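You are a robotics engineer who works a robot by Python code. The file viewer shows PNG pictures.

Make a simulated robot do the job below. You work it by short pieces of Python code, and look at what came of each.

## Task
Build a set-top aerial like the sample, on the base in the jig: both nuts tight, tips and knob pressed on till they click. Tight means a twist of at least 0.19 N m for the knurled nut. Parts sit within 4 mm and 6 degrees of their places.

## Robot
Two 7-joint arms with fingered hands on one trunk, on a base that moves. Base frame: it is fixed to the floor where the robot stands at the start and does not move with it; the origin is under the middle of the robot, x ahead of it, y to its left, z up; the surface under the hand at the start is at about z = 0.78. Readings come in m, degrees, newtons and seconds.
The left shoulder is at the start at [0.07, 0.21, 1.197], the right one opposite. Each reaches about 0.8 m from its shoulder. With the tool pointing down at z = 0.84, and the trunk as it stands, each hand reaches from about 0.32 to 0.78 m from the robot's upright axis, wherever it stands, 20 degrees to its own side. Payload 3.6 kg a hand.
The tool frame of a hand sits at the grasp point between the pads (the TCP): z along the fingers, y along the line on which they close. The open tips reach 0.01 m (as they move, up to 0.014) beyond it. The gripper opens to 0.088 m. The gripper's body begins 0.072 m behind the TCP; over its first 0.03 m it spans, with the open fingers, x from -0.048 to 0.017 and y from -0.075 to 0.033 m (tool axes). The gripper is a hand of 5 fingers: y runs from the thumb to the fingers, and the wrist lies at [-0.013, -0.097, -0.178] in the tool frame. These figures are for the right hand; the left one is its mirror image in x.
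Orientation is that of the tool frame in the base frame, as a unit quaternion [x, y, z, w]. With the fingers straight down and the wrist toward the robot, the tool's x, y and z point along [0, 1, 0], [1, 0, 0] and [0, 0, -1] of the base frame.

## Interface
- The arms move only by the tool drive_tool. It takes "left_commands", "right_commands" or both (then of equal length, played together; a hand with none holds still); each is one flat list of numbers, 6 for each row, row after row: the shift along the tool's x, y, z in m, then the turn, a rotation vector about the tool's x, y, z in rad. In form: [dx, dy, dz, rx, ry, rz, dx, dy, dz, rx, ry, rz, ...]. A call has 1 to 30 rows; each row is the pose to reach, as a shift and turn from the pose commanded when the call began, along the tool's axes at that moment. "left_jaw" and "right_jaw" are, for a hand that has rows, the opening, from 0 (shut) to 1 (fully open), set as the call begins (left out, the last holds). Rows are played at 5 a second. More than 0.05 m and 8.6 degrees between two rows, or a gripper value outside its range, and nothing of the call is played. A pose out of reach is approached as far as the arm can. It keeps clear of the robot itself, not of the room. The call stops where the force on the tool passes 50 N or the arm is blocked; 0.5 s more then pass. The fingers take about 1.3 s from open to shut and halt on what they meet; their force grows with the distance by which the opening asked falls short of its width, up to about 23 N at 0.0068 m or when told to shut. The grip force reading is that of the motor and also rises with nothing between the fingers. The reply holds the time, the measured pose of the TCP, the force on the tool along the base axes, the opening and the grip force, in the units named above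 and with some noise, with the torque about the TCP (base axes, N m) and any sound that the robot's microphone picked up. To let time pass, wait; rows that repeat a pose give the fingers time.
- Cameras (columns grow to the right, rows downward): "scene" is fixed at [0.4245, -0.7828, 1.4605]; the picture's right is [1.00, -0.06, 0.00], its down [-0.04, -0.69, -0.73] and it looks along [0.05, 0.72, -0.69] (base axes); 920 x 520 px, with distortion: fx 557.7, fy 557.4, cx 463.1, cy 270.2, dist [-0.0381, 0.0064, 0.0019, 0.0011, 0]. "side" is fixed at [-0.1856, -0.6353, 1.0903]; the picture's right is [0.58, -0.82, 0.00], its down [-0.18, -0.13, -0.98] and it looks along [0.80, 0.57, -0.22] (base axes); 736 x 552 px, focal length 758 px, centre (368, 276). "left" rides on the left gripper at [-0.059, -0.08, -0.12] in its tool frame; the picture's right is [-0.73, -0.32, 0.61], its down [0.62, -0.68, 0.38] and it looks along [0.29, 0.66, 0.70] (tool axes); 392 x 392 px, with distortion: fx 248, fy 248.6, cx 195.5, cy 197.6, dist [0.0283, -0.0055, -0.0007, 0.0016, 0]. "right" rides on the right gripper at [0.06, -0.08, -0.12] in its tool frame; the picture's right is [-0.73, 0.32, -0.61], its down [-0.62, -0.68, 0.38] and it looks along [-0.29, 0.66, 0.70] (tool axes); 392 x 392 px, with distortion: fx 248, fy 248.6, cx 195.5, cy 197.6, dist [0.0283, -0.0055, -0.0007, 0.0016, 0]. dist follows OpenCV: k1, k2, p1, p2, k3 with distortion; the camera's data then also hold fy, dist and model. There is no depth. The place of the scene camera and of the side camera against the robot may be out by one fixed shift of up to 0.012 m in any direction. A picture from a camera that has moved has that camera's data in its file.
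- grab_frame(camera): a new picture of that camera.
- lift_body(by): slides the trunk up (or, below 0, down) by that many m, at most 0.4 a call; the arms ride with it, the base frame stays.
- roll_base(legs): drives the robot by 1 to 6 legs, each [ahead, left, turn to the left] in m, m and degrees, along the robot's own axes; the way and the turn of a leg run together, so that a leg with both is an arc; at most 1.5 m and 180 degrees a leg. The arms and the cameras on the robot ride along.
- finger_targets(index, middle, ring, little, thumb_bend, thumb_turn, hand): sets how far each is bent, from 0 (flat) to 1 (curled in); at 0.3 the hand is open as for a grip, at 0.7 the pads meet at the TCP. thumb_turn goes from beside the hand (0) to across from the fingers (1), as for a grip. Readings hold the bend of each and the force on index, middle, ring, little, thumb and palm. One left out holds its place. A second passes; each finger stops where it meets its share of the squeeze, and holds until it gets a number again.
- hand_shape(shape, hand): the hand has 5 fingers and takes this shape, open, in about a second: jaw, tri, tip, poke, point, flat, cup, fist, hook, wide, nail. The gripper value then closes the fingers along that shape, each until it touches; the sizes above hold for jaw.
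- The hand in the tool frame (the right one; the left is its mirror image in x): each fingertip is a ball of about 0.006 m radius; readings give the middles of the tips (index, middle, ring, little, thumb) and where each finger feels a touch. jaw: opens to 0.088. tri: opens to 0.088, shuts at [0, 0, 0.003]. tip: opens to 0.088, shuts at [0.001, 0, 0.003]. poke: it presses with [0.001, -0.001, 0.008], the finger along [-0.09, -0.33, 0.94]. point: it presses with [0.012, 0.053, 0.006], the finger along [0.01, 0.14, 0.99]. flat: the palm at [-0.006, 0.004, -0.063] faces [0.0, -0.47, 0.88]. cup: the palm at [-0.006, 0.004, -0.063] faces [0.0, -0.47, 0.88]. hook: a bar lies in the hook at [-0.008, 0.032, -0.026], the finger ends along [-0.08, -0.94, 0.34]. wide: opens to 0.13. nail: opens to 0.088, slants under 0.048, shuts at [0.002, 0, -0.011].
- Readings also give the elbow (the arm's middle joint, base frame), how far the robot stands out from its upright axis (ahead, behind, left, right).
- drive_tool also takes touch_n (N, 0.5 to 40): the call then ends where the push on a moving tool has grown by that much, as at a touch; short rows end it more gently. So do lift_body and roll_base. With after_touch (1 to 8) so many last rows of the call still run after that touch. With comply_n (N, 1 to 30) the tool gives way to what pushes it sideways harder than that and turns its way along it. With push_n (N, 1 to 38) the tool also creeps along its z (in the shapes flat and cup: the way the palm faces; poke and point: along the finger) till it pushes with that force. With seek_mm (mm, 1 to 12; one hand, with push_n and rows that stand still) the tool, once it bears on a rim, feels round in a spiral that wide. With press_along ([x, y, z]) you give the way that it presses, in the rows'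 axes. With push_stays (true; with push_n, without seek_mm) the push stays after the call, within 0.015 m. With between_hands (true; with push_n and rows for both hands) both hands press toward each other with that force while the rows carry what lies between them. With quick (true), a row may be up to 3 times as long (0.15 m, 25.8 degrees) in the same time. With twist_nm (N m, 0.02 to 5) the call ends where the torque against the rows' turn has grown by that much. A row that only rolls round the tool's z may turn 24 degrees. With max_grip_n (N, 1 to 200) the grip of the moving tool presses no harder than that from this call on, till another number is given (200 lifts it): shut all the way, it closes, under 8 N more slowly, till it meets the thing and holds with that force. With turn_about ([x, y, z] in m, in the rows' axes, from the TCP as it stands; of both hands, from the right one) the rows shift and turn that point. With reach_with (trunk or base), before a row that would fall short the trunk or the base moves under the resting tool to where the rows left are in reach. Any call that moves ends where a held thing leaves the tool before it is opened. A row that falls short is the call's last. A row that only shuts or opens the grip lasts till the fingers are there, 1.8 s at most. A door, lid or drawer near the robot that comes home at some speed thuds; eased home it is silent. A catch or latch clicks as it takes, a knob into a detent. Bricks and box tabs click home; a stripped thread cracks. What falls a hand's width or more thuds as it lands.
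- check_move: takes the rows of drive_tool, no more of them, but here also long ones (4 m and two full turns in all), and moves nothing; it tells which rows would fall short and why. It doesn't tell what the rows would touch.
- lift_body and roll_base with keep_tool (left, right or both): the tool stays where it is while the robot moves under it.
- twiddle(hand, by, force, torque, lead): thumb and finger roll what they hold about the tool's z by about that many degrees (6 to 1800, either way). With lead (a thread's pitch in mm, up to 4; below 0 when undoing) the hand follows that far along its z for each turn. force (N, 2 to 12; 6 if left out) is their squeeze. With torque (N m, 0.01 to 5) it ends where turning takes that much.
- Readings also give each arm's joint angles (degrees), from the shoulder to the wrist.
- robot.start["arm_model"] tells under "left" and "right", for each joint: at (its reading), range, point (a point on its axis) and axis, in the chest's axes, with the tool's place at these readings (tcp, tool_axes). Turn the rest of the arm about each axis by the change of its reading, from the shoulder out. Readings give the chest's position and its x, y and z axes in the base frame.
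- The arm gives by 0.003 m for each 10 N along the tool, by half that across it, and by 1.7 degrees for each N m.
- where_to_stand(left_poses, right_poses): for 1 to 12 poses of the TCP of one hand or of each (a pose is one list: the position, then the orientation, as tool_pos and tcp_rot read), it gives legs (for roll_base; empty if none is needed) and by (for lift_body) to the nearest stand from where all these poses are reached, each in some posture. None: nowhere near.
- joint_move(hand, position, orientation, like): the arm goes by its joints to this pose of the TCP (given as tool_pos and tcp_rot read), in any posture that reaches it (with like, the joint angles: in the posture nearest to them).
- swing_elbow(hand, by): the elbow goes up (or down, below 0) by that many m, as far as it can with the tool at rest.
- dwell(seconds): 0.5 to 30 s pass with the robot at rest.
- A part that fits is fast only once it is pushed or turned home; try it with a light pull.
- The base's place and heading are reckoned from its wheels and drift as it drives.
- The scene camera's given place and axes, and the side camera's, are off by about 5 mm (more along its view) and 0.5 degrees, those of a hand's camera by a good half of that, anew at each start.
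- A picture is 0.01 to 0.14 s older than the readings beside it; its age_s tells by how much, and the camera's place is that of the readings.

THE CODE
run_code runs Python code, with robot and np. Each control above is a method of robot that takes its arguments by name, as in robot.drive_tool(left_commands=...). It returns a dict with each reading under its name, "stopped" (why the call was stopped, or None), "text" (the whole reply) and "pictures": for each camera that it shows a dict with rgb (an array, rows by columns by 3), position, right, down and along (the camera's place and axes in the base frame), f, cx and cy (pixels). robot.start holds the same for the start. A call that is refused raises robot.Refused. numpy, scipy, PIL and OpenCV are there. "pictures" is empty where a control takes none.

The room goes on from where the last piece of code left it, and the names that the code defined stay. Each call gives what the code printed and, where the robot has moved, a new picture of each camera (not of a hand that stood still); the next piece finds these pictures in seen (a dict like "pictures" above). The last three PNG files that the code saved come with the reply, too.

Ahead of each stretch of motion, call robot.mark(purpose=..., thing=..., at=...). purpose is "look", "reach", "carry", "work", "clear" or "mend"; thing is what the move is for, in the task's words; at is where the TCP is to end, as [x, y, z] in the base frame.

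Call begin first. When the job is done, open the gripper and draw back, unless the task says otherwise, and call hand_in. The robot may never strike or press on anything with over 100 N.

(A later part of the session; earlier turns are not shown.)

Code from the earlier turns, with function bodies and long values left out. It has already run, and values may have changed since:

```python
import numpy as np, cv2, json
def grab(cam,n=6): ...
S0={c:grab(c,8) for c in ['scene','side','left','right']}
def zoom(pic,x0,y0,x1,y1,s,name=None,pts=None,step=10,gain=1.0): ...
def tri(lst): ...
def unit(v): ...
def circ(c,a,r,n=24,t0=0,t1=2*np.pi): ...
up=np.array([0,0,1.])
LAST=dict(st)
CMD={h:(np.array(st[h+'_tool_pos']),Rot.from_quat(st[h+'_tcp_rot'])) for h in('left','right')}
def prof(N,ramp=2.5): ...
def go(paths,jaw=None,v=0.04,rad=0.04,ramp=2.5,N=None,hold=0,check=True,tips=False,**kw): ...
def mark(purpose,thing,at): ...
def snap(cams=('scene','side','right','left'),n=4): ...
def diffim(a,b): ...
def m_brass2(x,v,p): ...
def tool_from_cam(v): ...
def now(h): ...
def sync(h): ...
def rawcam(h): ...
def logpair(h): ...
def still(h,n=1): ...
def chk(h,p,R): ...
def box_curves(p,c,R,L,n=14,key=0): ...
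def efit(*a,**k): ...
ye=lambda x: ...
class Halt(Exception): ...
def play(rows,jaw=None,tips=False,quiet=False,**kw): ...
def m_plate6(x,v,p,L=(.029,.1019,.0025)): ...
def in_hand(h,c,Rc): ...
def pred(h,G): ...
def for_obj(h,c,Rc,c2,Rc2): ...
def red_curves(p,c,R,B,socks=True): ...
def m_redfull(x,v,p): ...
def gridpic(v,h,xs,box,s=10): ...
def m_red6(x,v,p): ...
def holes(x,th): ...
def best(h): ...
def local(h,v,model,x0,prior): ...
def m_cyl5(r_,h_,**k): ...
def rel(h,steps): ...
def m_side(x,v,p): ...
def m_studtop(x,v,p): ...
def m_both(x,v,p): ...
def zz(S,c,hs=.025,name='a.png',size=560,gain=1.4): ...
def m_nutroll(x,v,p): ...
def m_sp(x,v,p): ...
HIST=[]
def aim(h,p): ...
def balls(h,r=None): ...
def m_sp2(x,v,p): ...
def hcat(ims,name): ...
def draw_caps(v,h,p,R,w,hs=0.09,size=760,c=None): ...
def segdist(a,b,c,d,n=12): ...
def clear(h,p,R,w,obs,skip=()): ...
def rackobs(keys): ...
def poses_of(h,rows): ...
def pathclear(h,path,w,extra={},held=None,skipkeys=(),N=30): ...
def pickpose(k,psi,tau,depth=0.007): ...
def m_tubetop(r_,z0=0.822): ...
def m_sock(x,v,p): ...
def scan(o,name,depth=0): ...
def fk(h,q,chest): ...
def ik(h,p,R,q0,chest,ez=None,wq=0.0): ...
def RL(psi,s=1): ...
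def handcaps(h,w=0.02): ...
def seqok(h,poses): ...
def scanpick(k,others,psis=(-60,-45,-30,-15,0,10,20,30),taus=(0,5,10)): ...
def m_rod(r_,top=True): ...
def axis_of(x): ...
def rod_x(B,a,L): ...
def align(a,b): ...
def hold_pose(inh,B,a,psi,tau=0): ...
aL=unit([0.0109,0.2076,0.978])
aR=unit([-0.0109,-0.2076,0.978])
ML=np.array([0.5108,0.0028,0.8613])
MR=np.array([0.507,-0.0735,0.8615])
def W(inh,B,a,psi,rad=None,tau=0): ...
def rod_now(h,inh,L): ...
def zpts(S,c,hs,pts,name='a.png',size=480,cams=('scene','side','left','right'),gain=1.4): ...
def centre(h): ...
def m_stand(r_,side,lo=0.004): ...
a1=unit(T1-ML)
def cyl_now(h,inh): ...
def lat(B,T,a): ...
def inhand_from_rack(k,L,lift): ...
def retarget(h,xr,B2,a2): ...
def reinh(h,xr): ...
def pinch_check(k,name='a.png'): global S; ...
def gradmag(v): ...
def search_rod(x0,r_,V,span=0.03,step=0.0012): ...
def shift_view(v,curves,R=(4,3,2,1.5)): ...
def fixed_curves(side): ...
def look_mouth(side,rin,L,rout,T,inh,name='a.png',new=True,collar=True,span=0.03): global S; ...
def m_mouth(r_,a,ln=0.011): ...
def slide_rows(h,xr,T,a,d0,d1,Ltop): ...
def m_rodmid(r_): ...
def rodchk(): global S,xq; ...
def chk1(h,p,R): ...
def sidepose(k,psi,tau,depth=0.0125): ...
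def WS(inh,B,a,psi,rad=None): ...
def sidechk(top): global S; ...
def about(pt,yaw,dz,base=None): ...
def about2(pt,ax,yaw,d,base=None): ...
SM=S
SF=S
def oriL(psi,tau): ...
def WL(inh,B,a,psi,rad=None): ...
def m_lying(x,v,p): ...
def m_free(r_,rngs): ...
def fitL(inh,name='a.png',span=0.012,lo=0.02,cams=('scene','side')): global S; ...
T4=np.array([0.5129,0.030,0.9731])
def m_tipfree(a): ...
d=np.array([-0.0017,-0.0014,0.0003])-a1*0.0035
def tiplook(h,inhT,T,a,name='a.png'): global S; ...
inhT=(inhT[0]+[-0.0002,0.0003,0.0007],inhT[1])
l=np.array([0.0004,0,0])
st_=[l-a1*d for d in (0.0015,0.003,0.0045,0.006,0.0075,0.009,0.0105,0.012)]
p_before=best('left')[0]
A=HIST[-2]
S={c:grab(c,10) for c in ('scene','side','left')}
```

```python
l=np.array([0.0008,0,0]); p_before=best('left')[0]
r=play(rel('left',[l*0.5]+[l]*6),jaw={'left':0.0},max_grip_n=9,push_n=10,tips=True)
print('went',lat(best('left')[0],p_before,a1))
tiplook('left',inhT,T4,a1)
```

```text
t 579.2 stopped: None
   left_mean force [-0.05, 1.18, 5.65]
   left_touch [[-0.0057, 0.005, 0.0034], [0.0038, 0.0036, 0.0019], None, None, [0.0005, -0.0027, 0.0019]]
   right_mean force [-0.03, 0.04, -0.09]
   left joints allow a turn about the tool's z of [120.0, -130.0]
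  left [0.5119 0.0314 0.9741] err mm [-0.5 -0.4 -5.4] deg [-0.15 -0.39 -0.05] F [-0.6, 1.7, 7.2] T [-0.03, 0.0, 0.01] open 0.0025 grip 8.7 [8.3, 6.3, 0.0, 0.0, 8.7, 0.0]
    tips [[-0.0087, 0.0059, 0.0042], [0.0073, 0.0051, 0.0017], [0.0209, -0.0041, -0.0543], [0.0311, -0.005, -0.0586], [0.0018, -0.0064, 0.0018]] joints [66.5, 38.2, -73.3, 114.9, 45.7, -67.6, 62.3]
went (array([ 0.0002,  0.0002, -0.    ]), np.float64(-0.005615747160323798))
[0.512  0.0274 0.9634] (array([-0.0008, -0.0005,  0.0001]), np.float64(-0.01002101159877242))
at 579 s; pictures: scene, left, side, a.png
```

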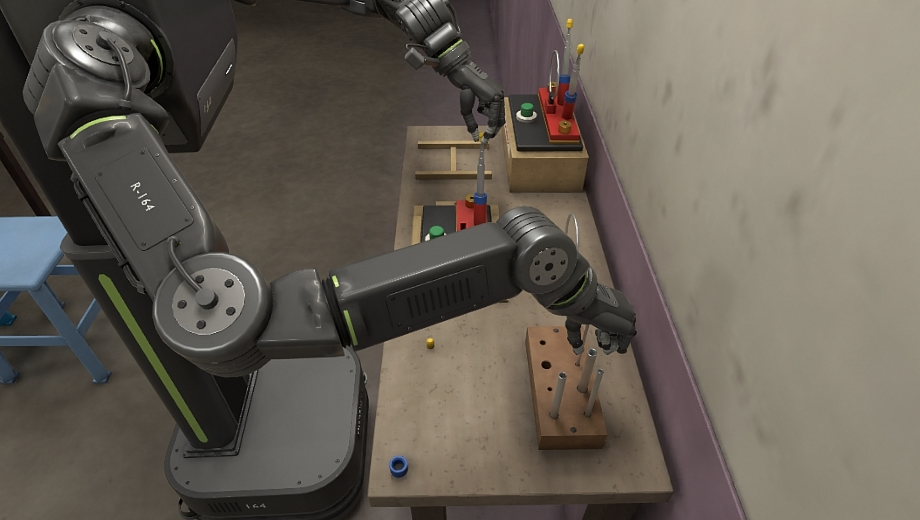

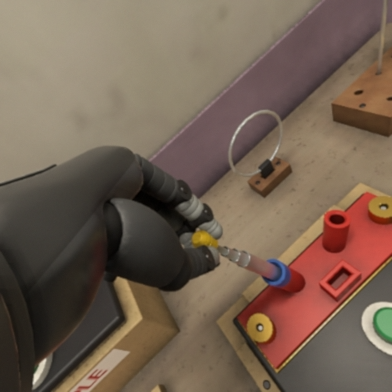

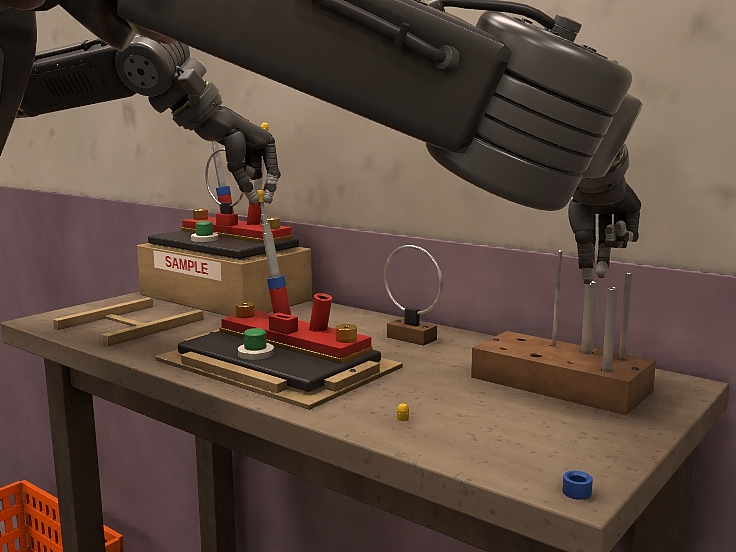

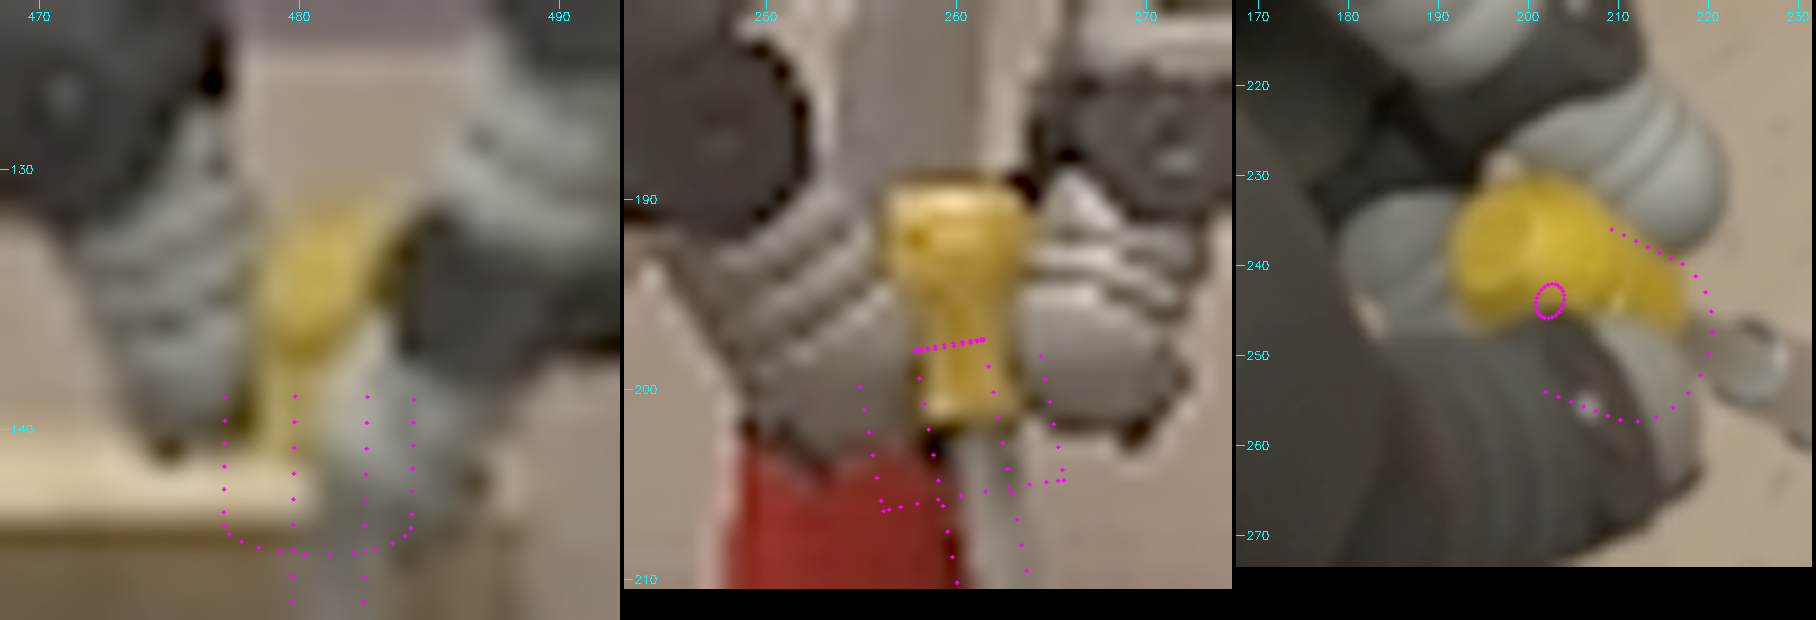

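```python
mark('work','left yellow tip',CMD['left'][0]+a1*0.02)
r=play(rel('left',[(0,0,0)]+[a1*d for d in (0.004,0.011,0.018,0.021)]),jaw={'left':0.016},tips=True)
S=snap(['scene','side','left']); HIST.append(S)
def tipfit(T,a,d0,h,name='a.png',cams=('scene','side')):
    x=efit(m_tipfree(a),T-a*d0,[S[c] for c in cams],Rs=(2.5,1.5,1.2),prior=[.002,.002,.003]); print('tip bottom',x,lat(x,T,a))
    p,R=best(h); Tt=p+R.apply(np.array(LAST[h+'_fingertips'])[[0,1,4]]); print('centre',centre(h),lat(centre(h),x,a))
    zpts(S,x+a*0.006,0.025,lambda v,p:m_tipfree(a)(x,v,p)+[Tt],cams=('scene','side',h),size=620,name=name); return x
xb=tipfit(T4,a1,0.0053,'left')
```

```text
t 582.5 stopped: None
   left joints allow a turn about the tool's z of [120.0, -130.0]
  left [0.5119 0.0355 0.9925] err mm [-0.1 -0.4 -2.1] deg [0.22 0.3  0.06] F [0.6, 1.1, -0.5] T [-0.01, 0.0, 0.0] open 0.0192 grip 0.0 [0.1, 0.1, 0.1, 0.1, 0.0, 0.0]
    tips [[-0.0083, 0.0138, 0.0034], [0.0073, 0.014, 0.003], [0.0215, -0.0048, -0.0474], [0.0302, -0.0073, -0.0521], [0.0006, -0.0152, 0.0022]] joints [68.1, 38.8, -71.9, 115.9, 48.3, -69.4, 61.7]
tip bottom [0.5141 0.0293 0.9691] (array([ 0.0012,  0.0001, -0.    ]), np.float64(-0.00409174681661796))
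centre [0.5116 0.0342 0.9891] (array([-0.0027,  0.0005, -0.0001]), np.float64(0.020626924724176196))
at 583 s; pictures: scene, left, side, a.png
```

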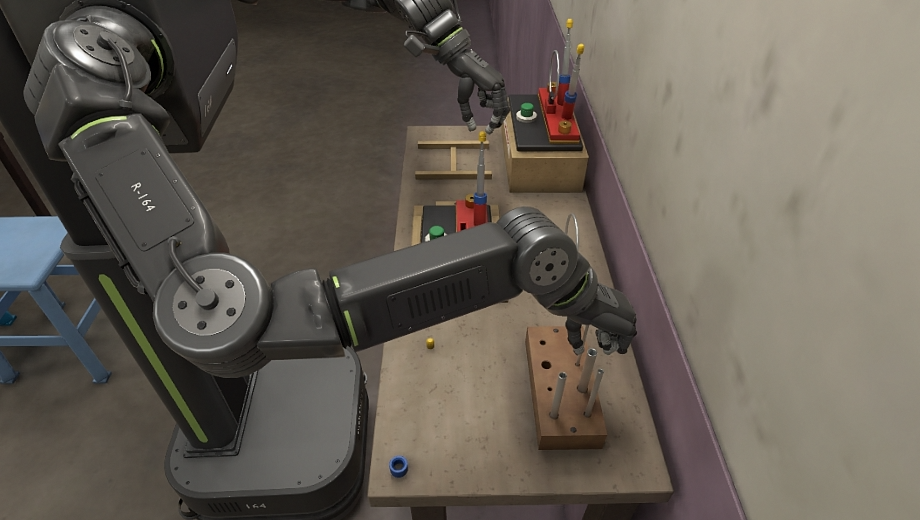

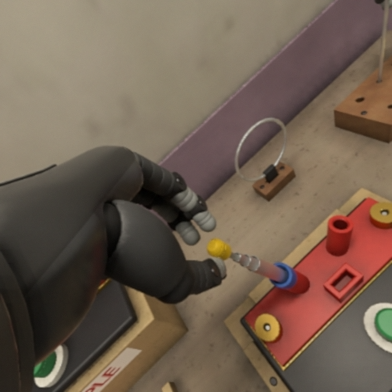

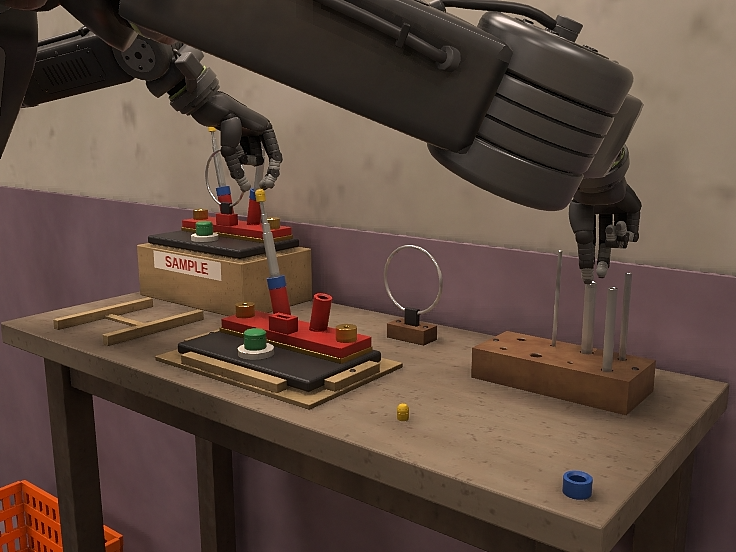

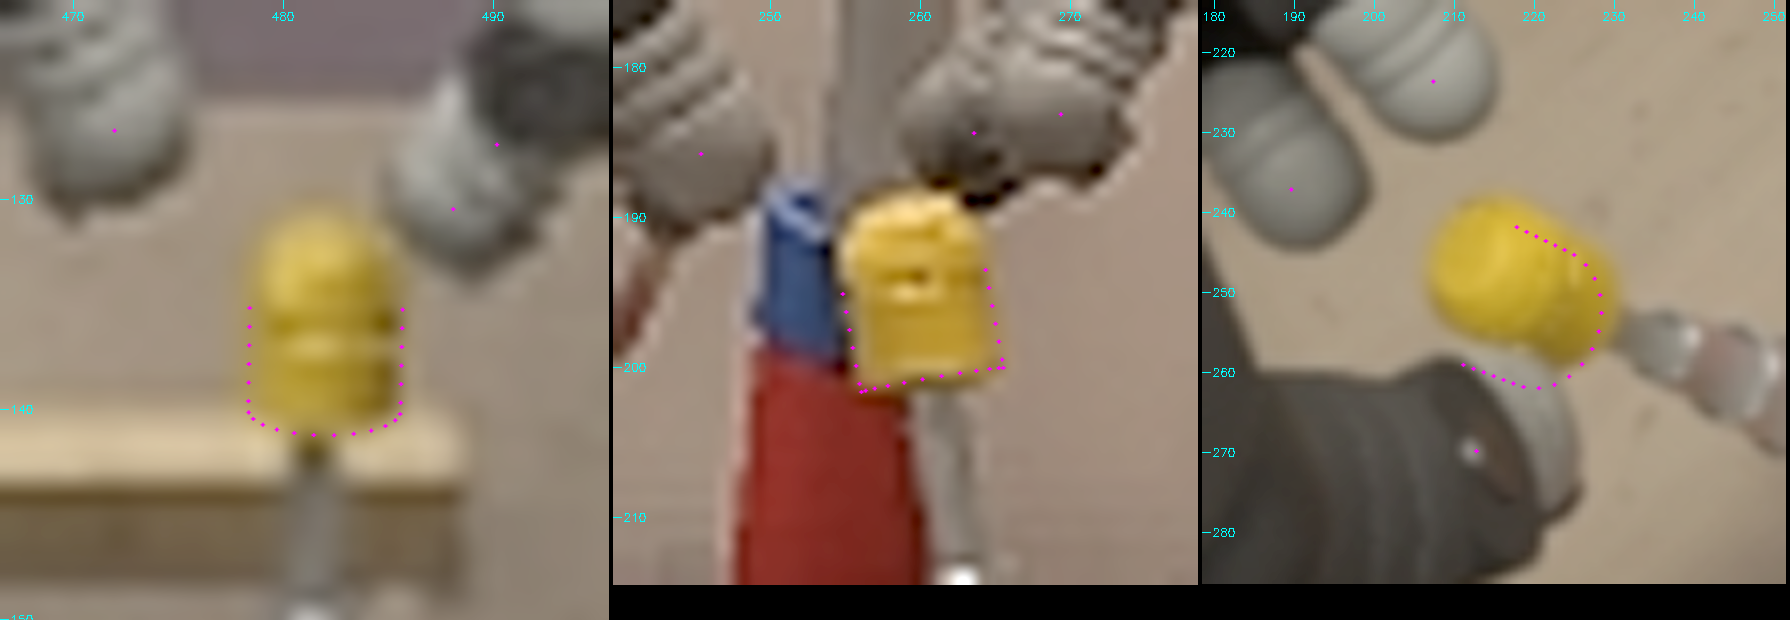

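```python
l=np.array([0.0015,-0.0003,0])
r=play(rel('left',[l*0.7,l,l-a1*0.001]),jaw={'left':0.0},max_grip_n=22,tips=True)
p_before=best('left')[0]
r=play(still('left',10),push_n=15,tips=True)
print('went',lat(best('left')[0],p_before,a1))
S=snap(['scene','side','left']); HIST.append(S)
xb=tipfit(T4,a1,0.007,'left')
```

```text
t 583.9 stopped: None
   left_touch [[-0.005, -0.0007, 0.006], [0.0042, -0.0004, 0.0069], None, None, [-0.0003, -0.0016, 0.0062]]
   left joints allow a turn about the tool's z of [120.0, -130.0]
  left [0.5136 0.0352 0.9907] err mm [ 0.1 -0.2 -2.9] deg [0.22 0.3  0.06] F [-0.2, -0.4, 1.8] T [-0.02, 0.01, -0.01] open 0.0 grip 5.0 [0.7, 0.9, 0.0, 0.0, 1.6, 0.1]
    tips [[-0.0088, 0.0035, 0.0042], [0.0077, 0.0038, 0.0029], [0.0215, -0.0048, -0.0474], [0.0302, -0.0073, -0.0521], [-0.0009, -0.0064, 0.0026]] joints [68.0, 38.5, -71.9, 115.3, 48.2, -69.2, 61.5]
t 586.5 stopped: None
   left_mean force [-0.53, 1.72, 9.79]
   left_touch [None, None, None, None, [0.0006, -0.0014, 0.0041]]
   right_mean force [-0.19, -0.18, 0.08]
   left joints allow a turn about the tool's z of [120.0, -130.0]
   heard snap
  left [0.5125 0.0308 0.9824] err mm [ -1.   -4.6 -11.2] deg [-0.06  0.1   0.08] F [-2.1, 2.0, 13.9] T [-0.01, 0.07, 0.0] open 0.0 grip 16.6 [0.0, 0.0, 0.0, 0.0, 23.5, 0.1]
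    tips [[-0.0067, 0.0031, 0.0039], [0.009, -0.0016, 0.0009], [0.0216, -0.0051, -0.0533], [0.0315, -0.0059, -0.0579], [0.001, -0.0011, 0.0006]] joints [67.0, 38.0, -72.3, 114.8, 46.7, -68.3, 61.6]
went (array([-0.0015, -0.0024,  0.0005]), np.float64(-0.008609075465587071))
tip bottom [0.5132 0.0289 0.9635] (array([ 0.0003,  0.0009, -0.0002]), np.float64(-0.009573670142358355))
centre [0.5126 0.032  0.9802] (array([-0.0007, -0.0005,  0.0001]), np.float64(0.016909521186023947))
at 587 s; pictures: scene, left, side, a.png
```

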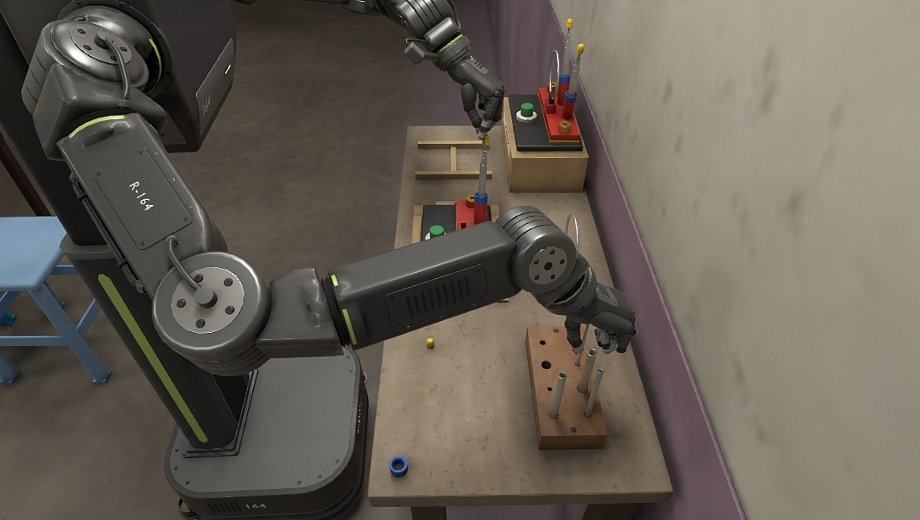

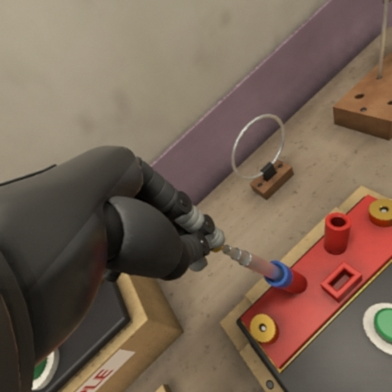

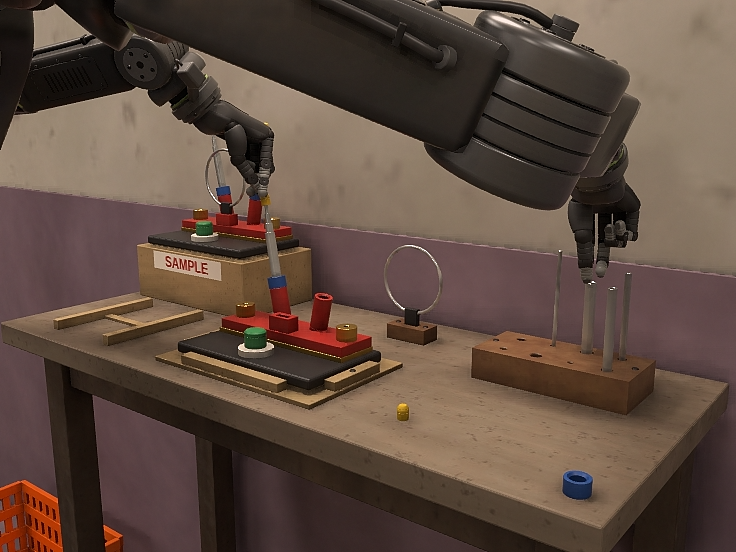

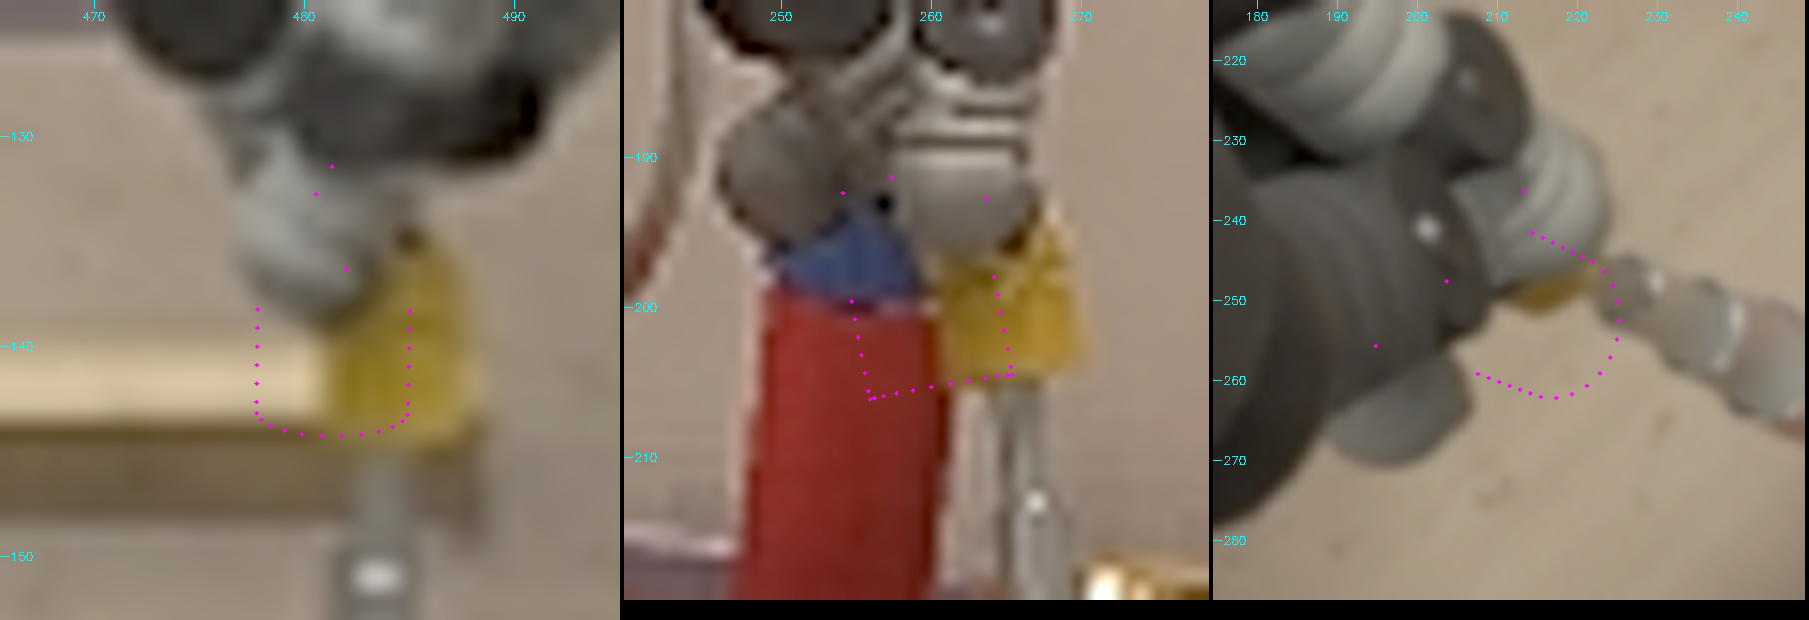

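```python
mark('clear','left yellow tip',CMD['left'][0]+a1*0.006)
r=play(rel('left',[a1*d for d in (0.002,0.005,0.006)]),jaw={'left':0.022},tips=True)
S=snap(['scene','side','left']); HIST.append(S)
xb=tipfit(T4+[0.002,-0.001,0],a1,0.008,'left'); print(lat(xb,ML,aL))
```

```text
t 588.1 stopped: None
   left_touch [[-0.0045, 0.0238, 0.0089], [0.0055, 0.0203, 0.006], None, None, None]
   left joints allow a turn about the tool's z of [120.0, -130.0]
  left [0.5118 0.0331 0.9839] err mm [-0.7  1.  -4.4] deg [-0.  0.  0.] F [-2.5, 2.1, 3.3] T [-0.02, -0.04, 0.06] open 0.0263 grip 0.0 [4.0, 6.3, 0.1, 0.1, 0.1, 0.0]
    tips [[-0.007, 0.0227, 0.0033], [0.0085, 0.016, 0.0021], [0.0213, -0.0066, -0.0469], [0.0303, -0.0069, -0.0524], [0.0006, -0.0175, 0.0018]] joints [67.0, 38.2, -72.2, 115.2, 46.8, -68.8, 61.8]
tip bottom [0.5147 0.0278 0.9654] (array([-0.0001,  0.0005, -0.0001]), np.float64(-0.007758505870017036))
centre [0.5128 0.0325 0.9815] (array([-0.002 ,  0.0011, -0.0002]), np.float64(0.01667354843651639))
(array([ 0.0027,  0.0028, -0.0006]), np.float64(0.1070799438226032))
at 588 s; pictures: scene, left, side, a.png
```

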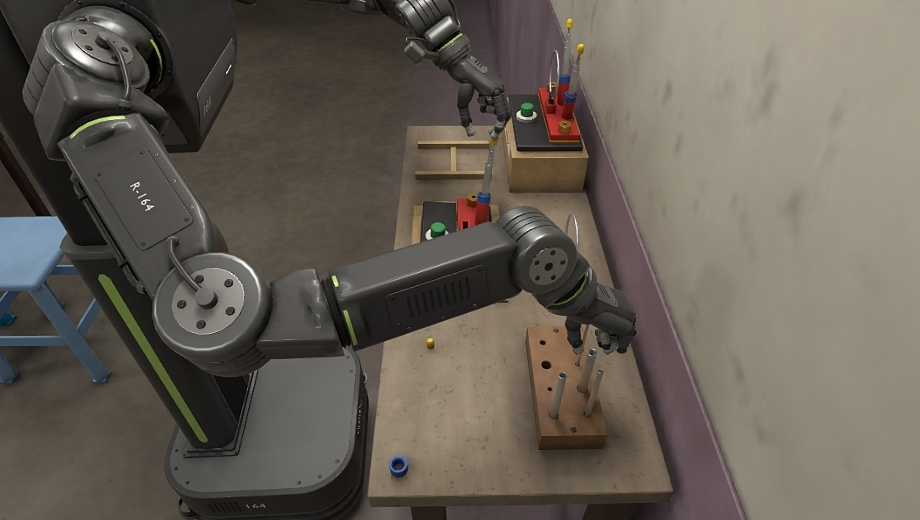

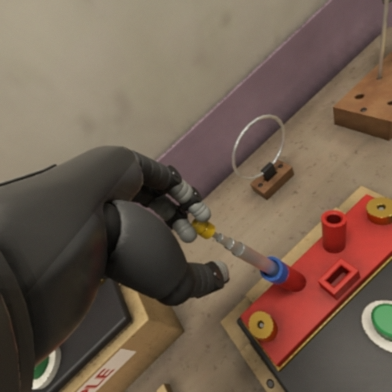

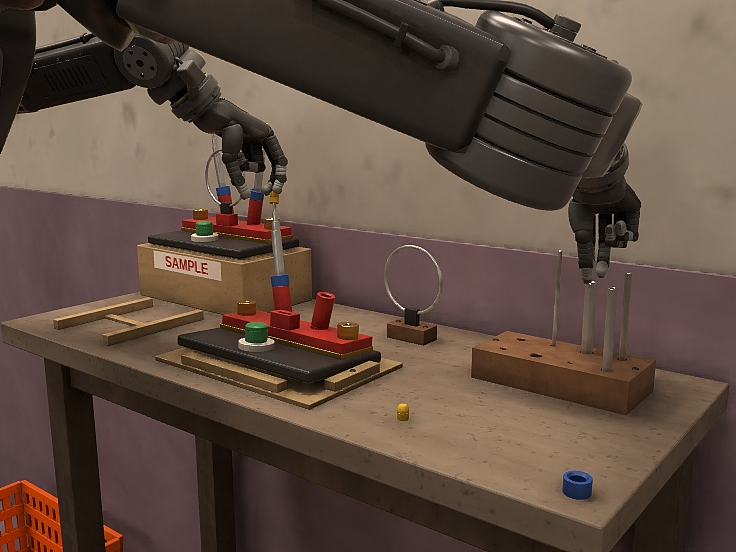

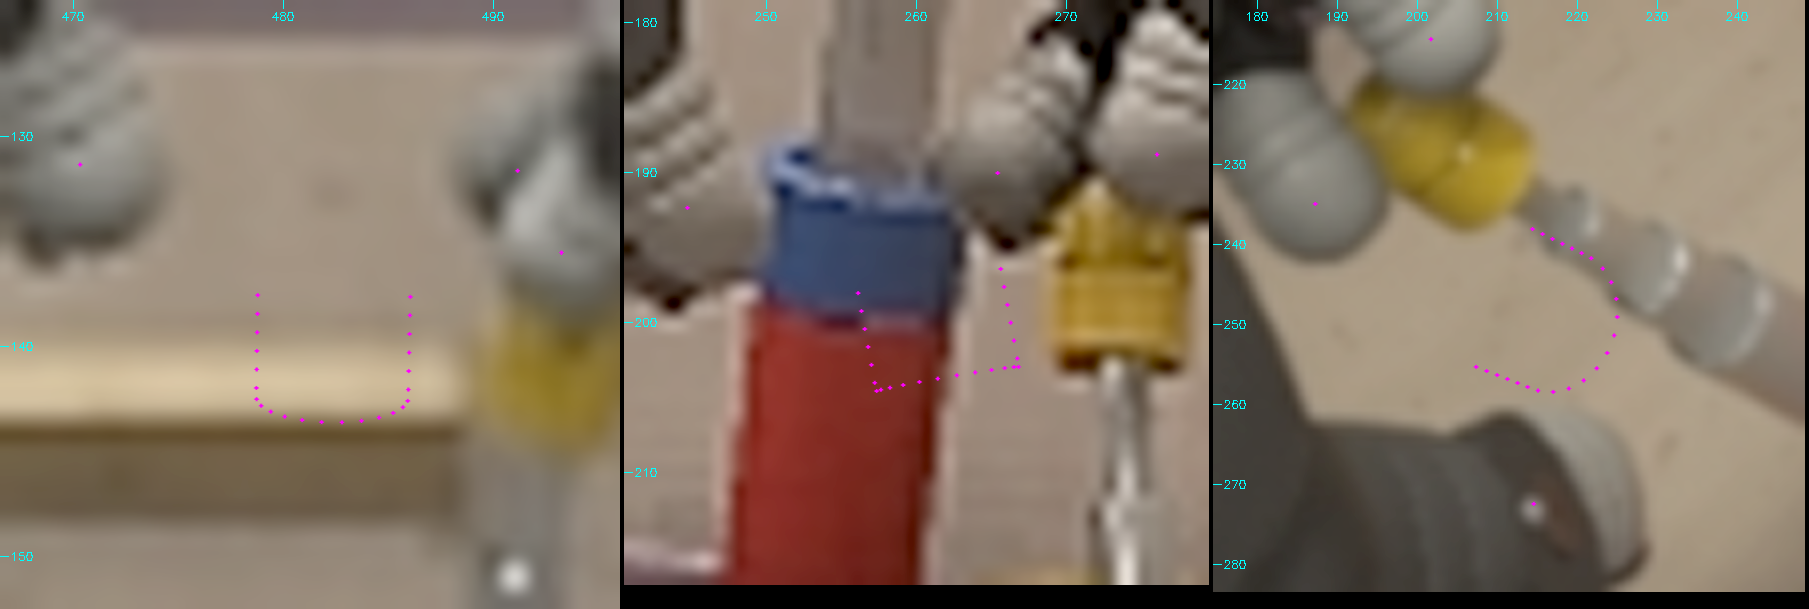

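```python
d=np.array([-0.020,0.005,0.0])
st_=[d*f for f in (0.05,0.15,0.27,0.40,0.53,0.66,0.78,0.88,0.96,1.03)]+[d*1.08+a1*0.002,d*1.1+a1*0.007,d*1.1+a1*0.014,d*1.1+a1*0.018]
mark('mend','base in the jig',CMD['left'][0]+st_[-1])
r=play(rel('left',st_),tips=True)
S=snap(['scene','side','left']); HIST.append(S)
xb=tipfit(T4,a1,0.008,'left'); print(lat(xb,ML,aL))
A=[H for H in HIST if 'side' in H and 'scene' in H][-8]
hcat([zoom(A['side'],150,270,410,415,3.6),zoom(S['side'],150,270,410,415,3.6)],'b.png')
```

```text
t 591.5 stopped: None
   left joints allow a turn about the tool's z of [130.0, -130.0]
  left [0.4913 0.0428 1.001 ] err mm [ 0.6  1.4 -4.8] deg [ 0.28  0.2  -0.02] F [-0.4, -0.7, -0.1] T [0.0, 0.0, -0.01] open 0.0219 grip 0.1 [0.1, 0.0, 0.0, 0.0, 0.0, 0.0]
    tips [[-0.0067, 0.0168, 0.0025], [0.0082, 0.0177, 0.0037], [0.0203, -0.006, -0.0463], [0.0309, -0.0066, -0.0525], [0.0006, -0.0175, 0.0018]] joints [67.6, 41.4, -70.4, 121.2, 48.6, -71.8, 63.4]
tip bottom [0.5092 0.0289 0.9646] (array([-0.0036,  0.0008, -0.0001]), np.float64(-0.008573591013417406))
centre [0.4915 0.043  0.9986] (array([-0.018 ,  0.0064, -0.0013]), np.float64(0.03608482737218126))
(array([-0.0027,  0.004 , -0.0008]), np.float64(0.1064357699181608))
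at 592 s; pictures: scene, left, side, a.png, b.png
```

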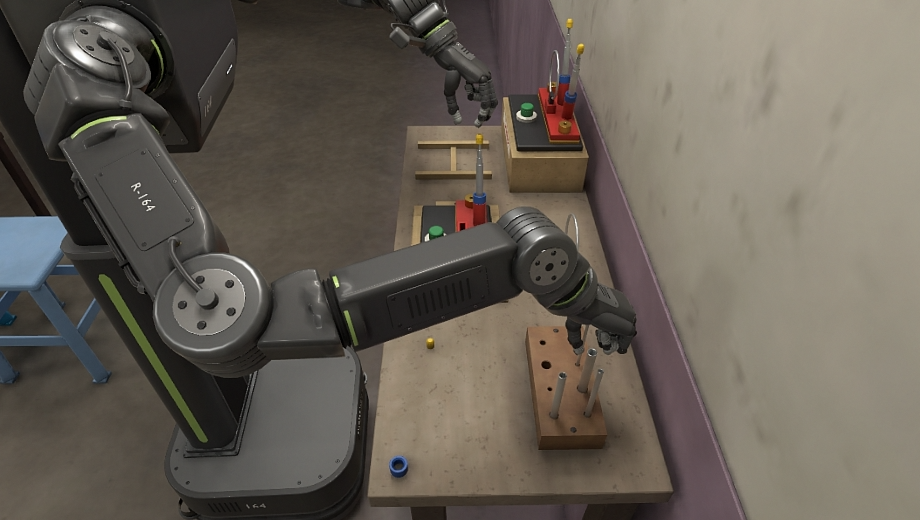

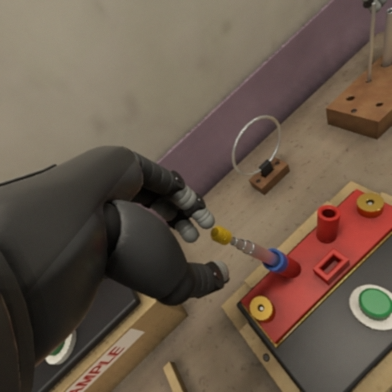

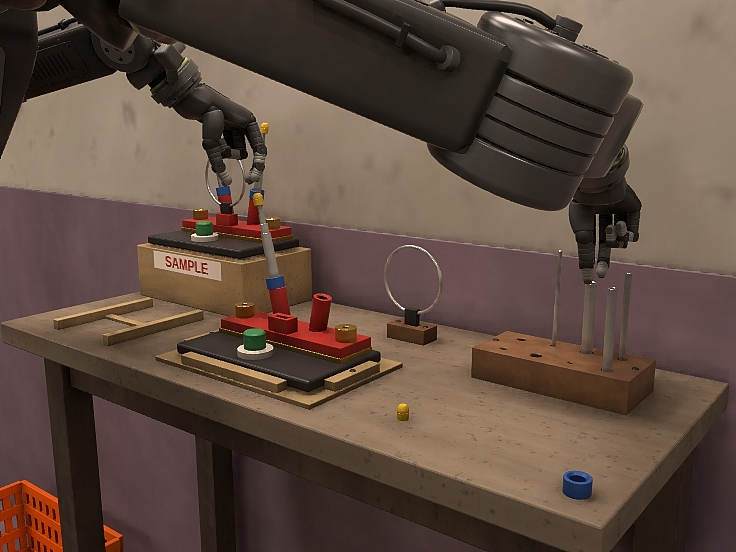

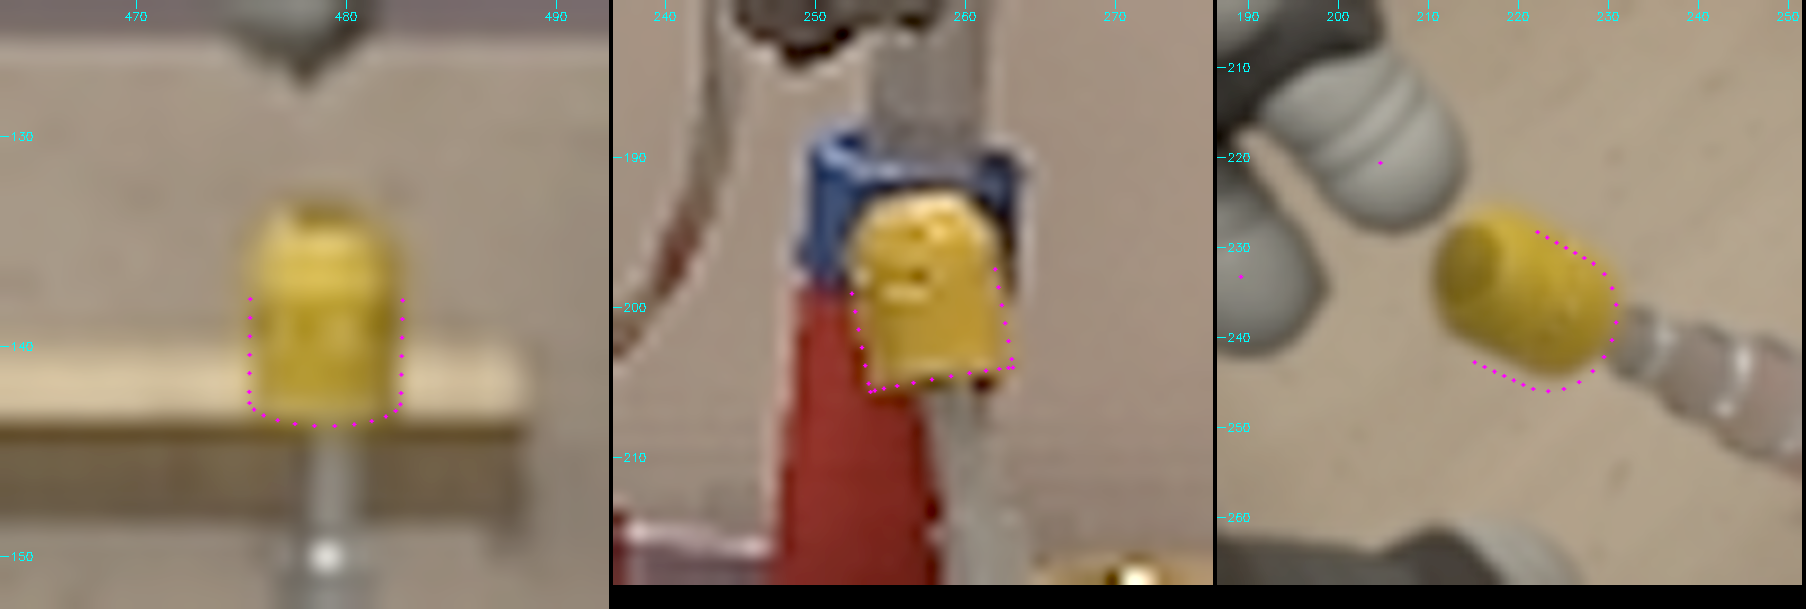

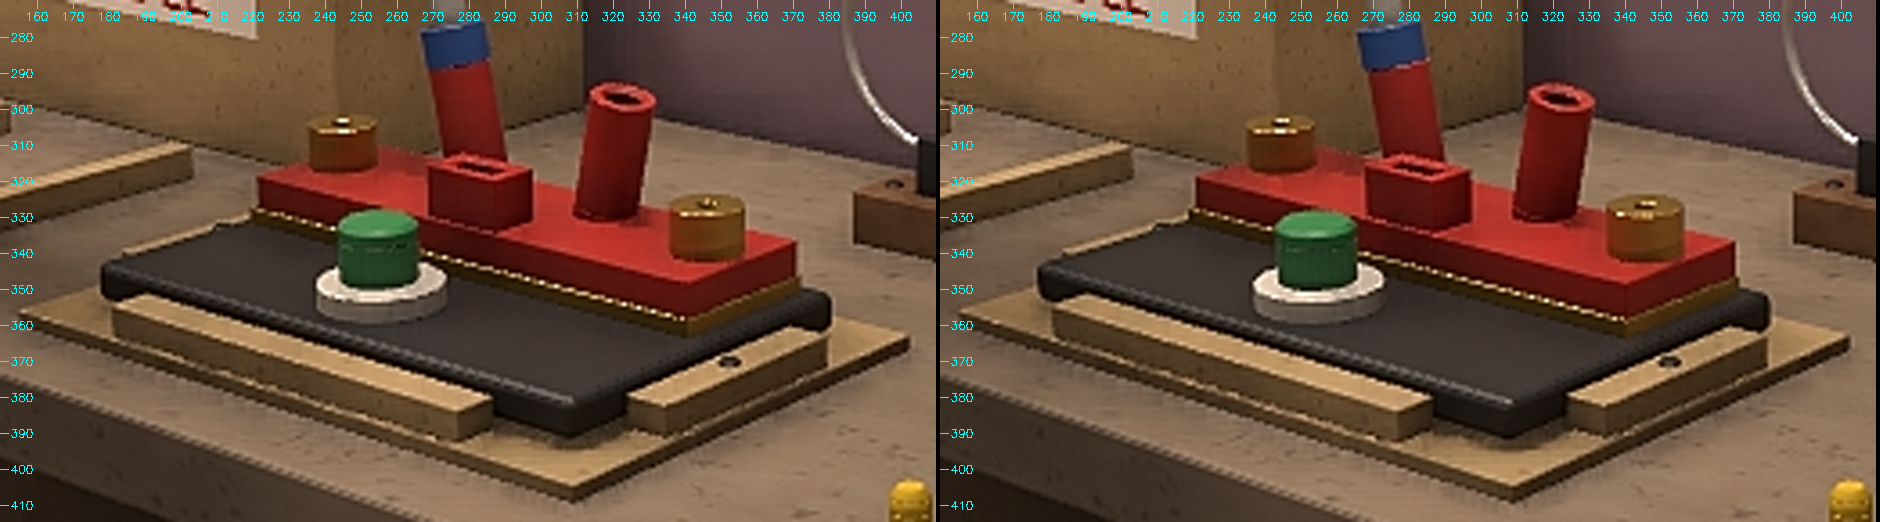

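```python
print(a1,aL)
A=HIST[-1]
for H_ in HIST[::-1]:
    pass
# a pair of pictures in which both sample tips are free
cand=[i for i,H_ in enumerate(HIST) if 'side' in H_ and 'scene' in H_]
Sx=HIST[0] if 'side' in HIST[0] else S0
sl=tri([(SM['scene'],(568.9,23.2)),(SM['side'],(211.2,126.2))]); sr=tri([(SM['scene'],(580,48.3)),(SM['side'],(264.2,127.5))]); print(sl,sr,np.linalg.norm(sl-sr))
res=[]
for c0,sg in ((sl,1),(sr,-1)):
    a=unit([0.0109*sg,0.2076*sg,0.978]); x=efit(m_tipfree(a),c0-a*0.0075,[SM['scene'],SM['side']],Rs=(2.5,1.5,1.2),prior=[.002,.002,.002]); res.append((x,a)); print(x)
print('sample tip bottoms apart',np.linalg.norm(res[0][0]-res[1][0]),(res[0][0]+res[1][0])/2)
zpts(SM,(sl+sr)/2,0.08,lambda v,p:sum([m_tipfree(a)(x,v,p) for x,a in res],[]),cams=('scene','side'),size=900)
print('my nominal apart',np.linalg.norm((ML+aL*0.1064)-(MR+aR*0.1064)))
```

```text
[0.007  0.2129 0.9771] [0.0109 0.2076 0.9781]
[0.7081 0.3178 1.0528] [0.703  0.1952 1.0527] 0.12272250461511928
[0.7096 0.3186 1.0454]
[0.7035 0.1969 1.046 ]
sample tip bottoms apart 0.12182301536660858 [0.7066 0.2577 1.0457]
my nominal apart 0.12063938763141457
at 592 s; pictures: a.png
```

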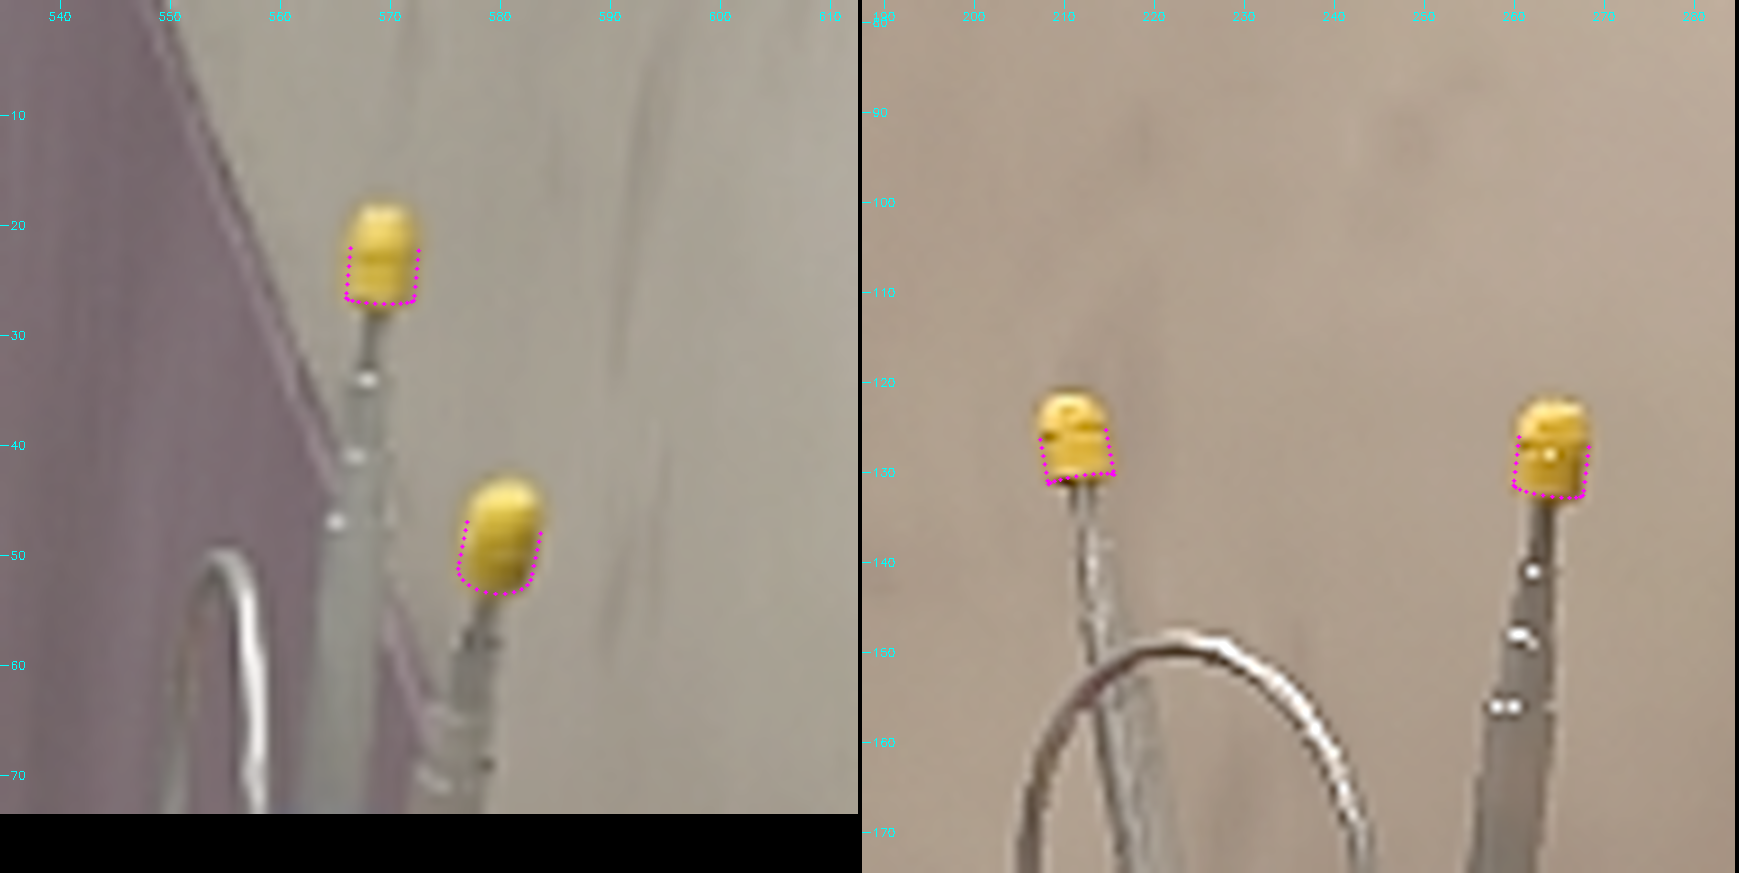

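```python
xt=pinch_check('1b'); print(xt, centre('right'))
def m_hole(x,v,p): return [circ(np.array([x[0],x[1],0.822]),up,x[2],24)] 
hcat([zoom(S['right'],20,170,230,375,4.5),zoom(S['scene'],520,300,640,440,6.5)],'b.png')
```

```text
all [ 0.6207 -0.3587  0.8927] top in tool mm [ 1.3  1.  16. ]
hand cam [ 0.6205 -0.358   0.896 ] top in tool mm [ 1.5  0.9 13.7]
[ 0.6207 -0.3587  0.8927  0.6209 -0.3584] [ 0.6192 -0.3589  0.9059]
at 592 s; pictures: a.png, b.png
```

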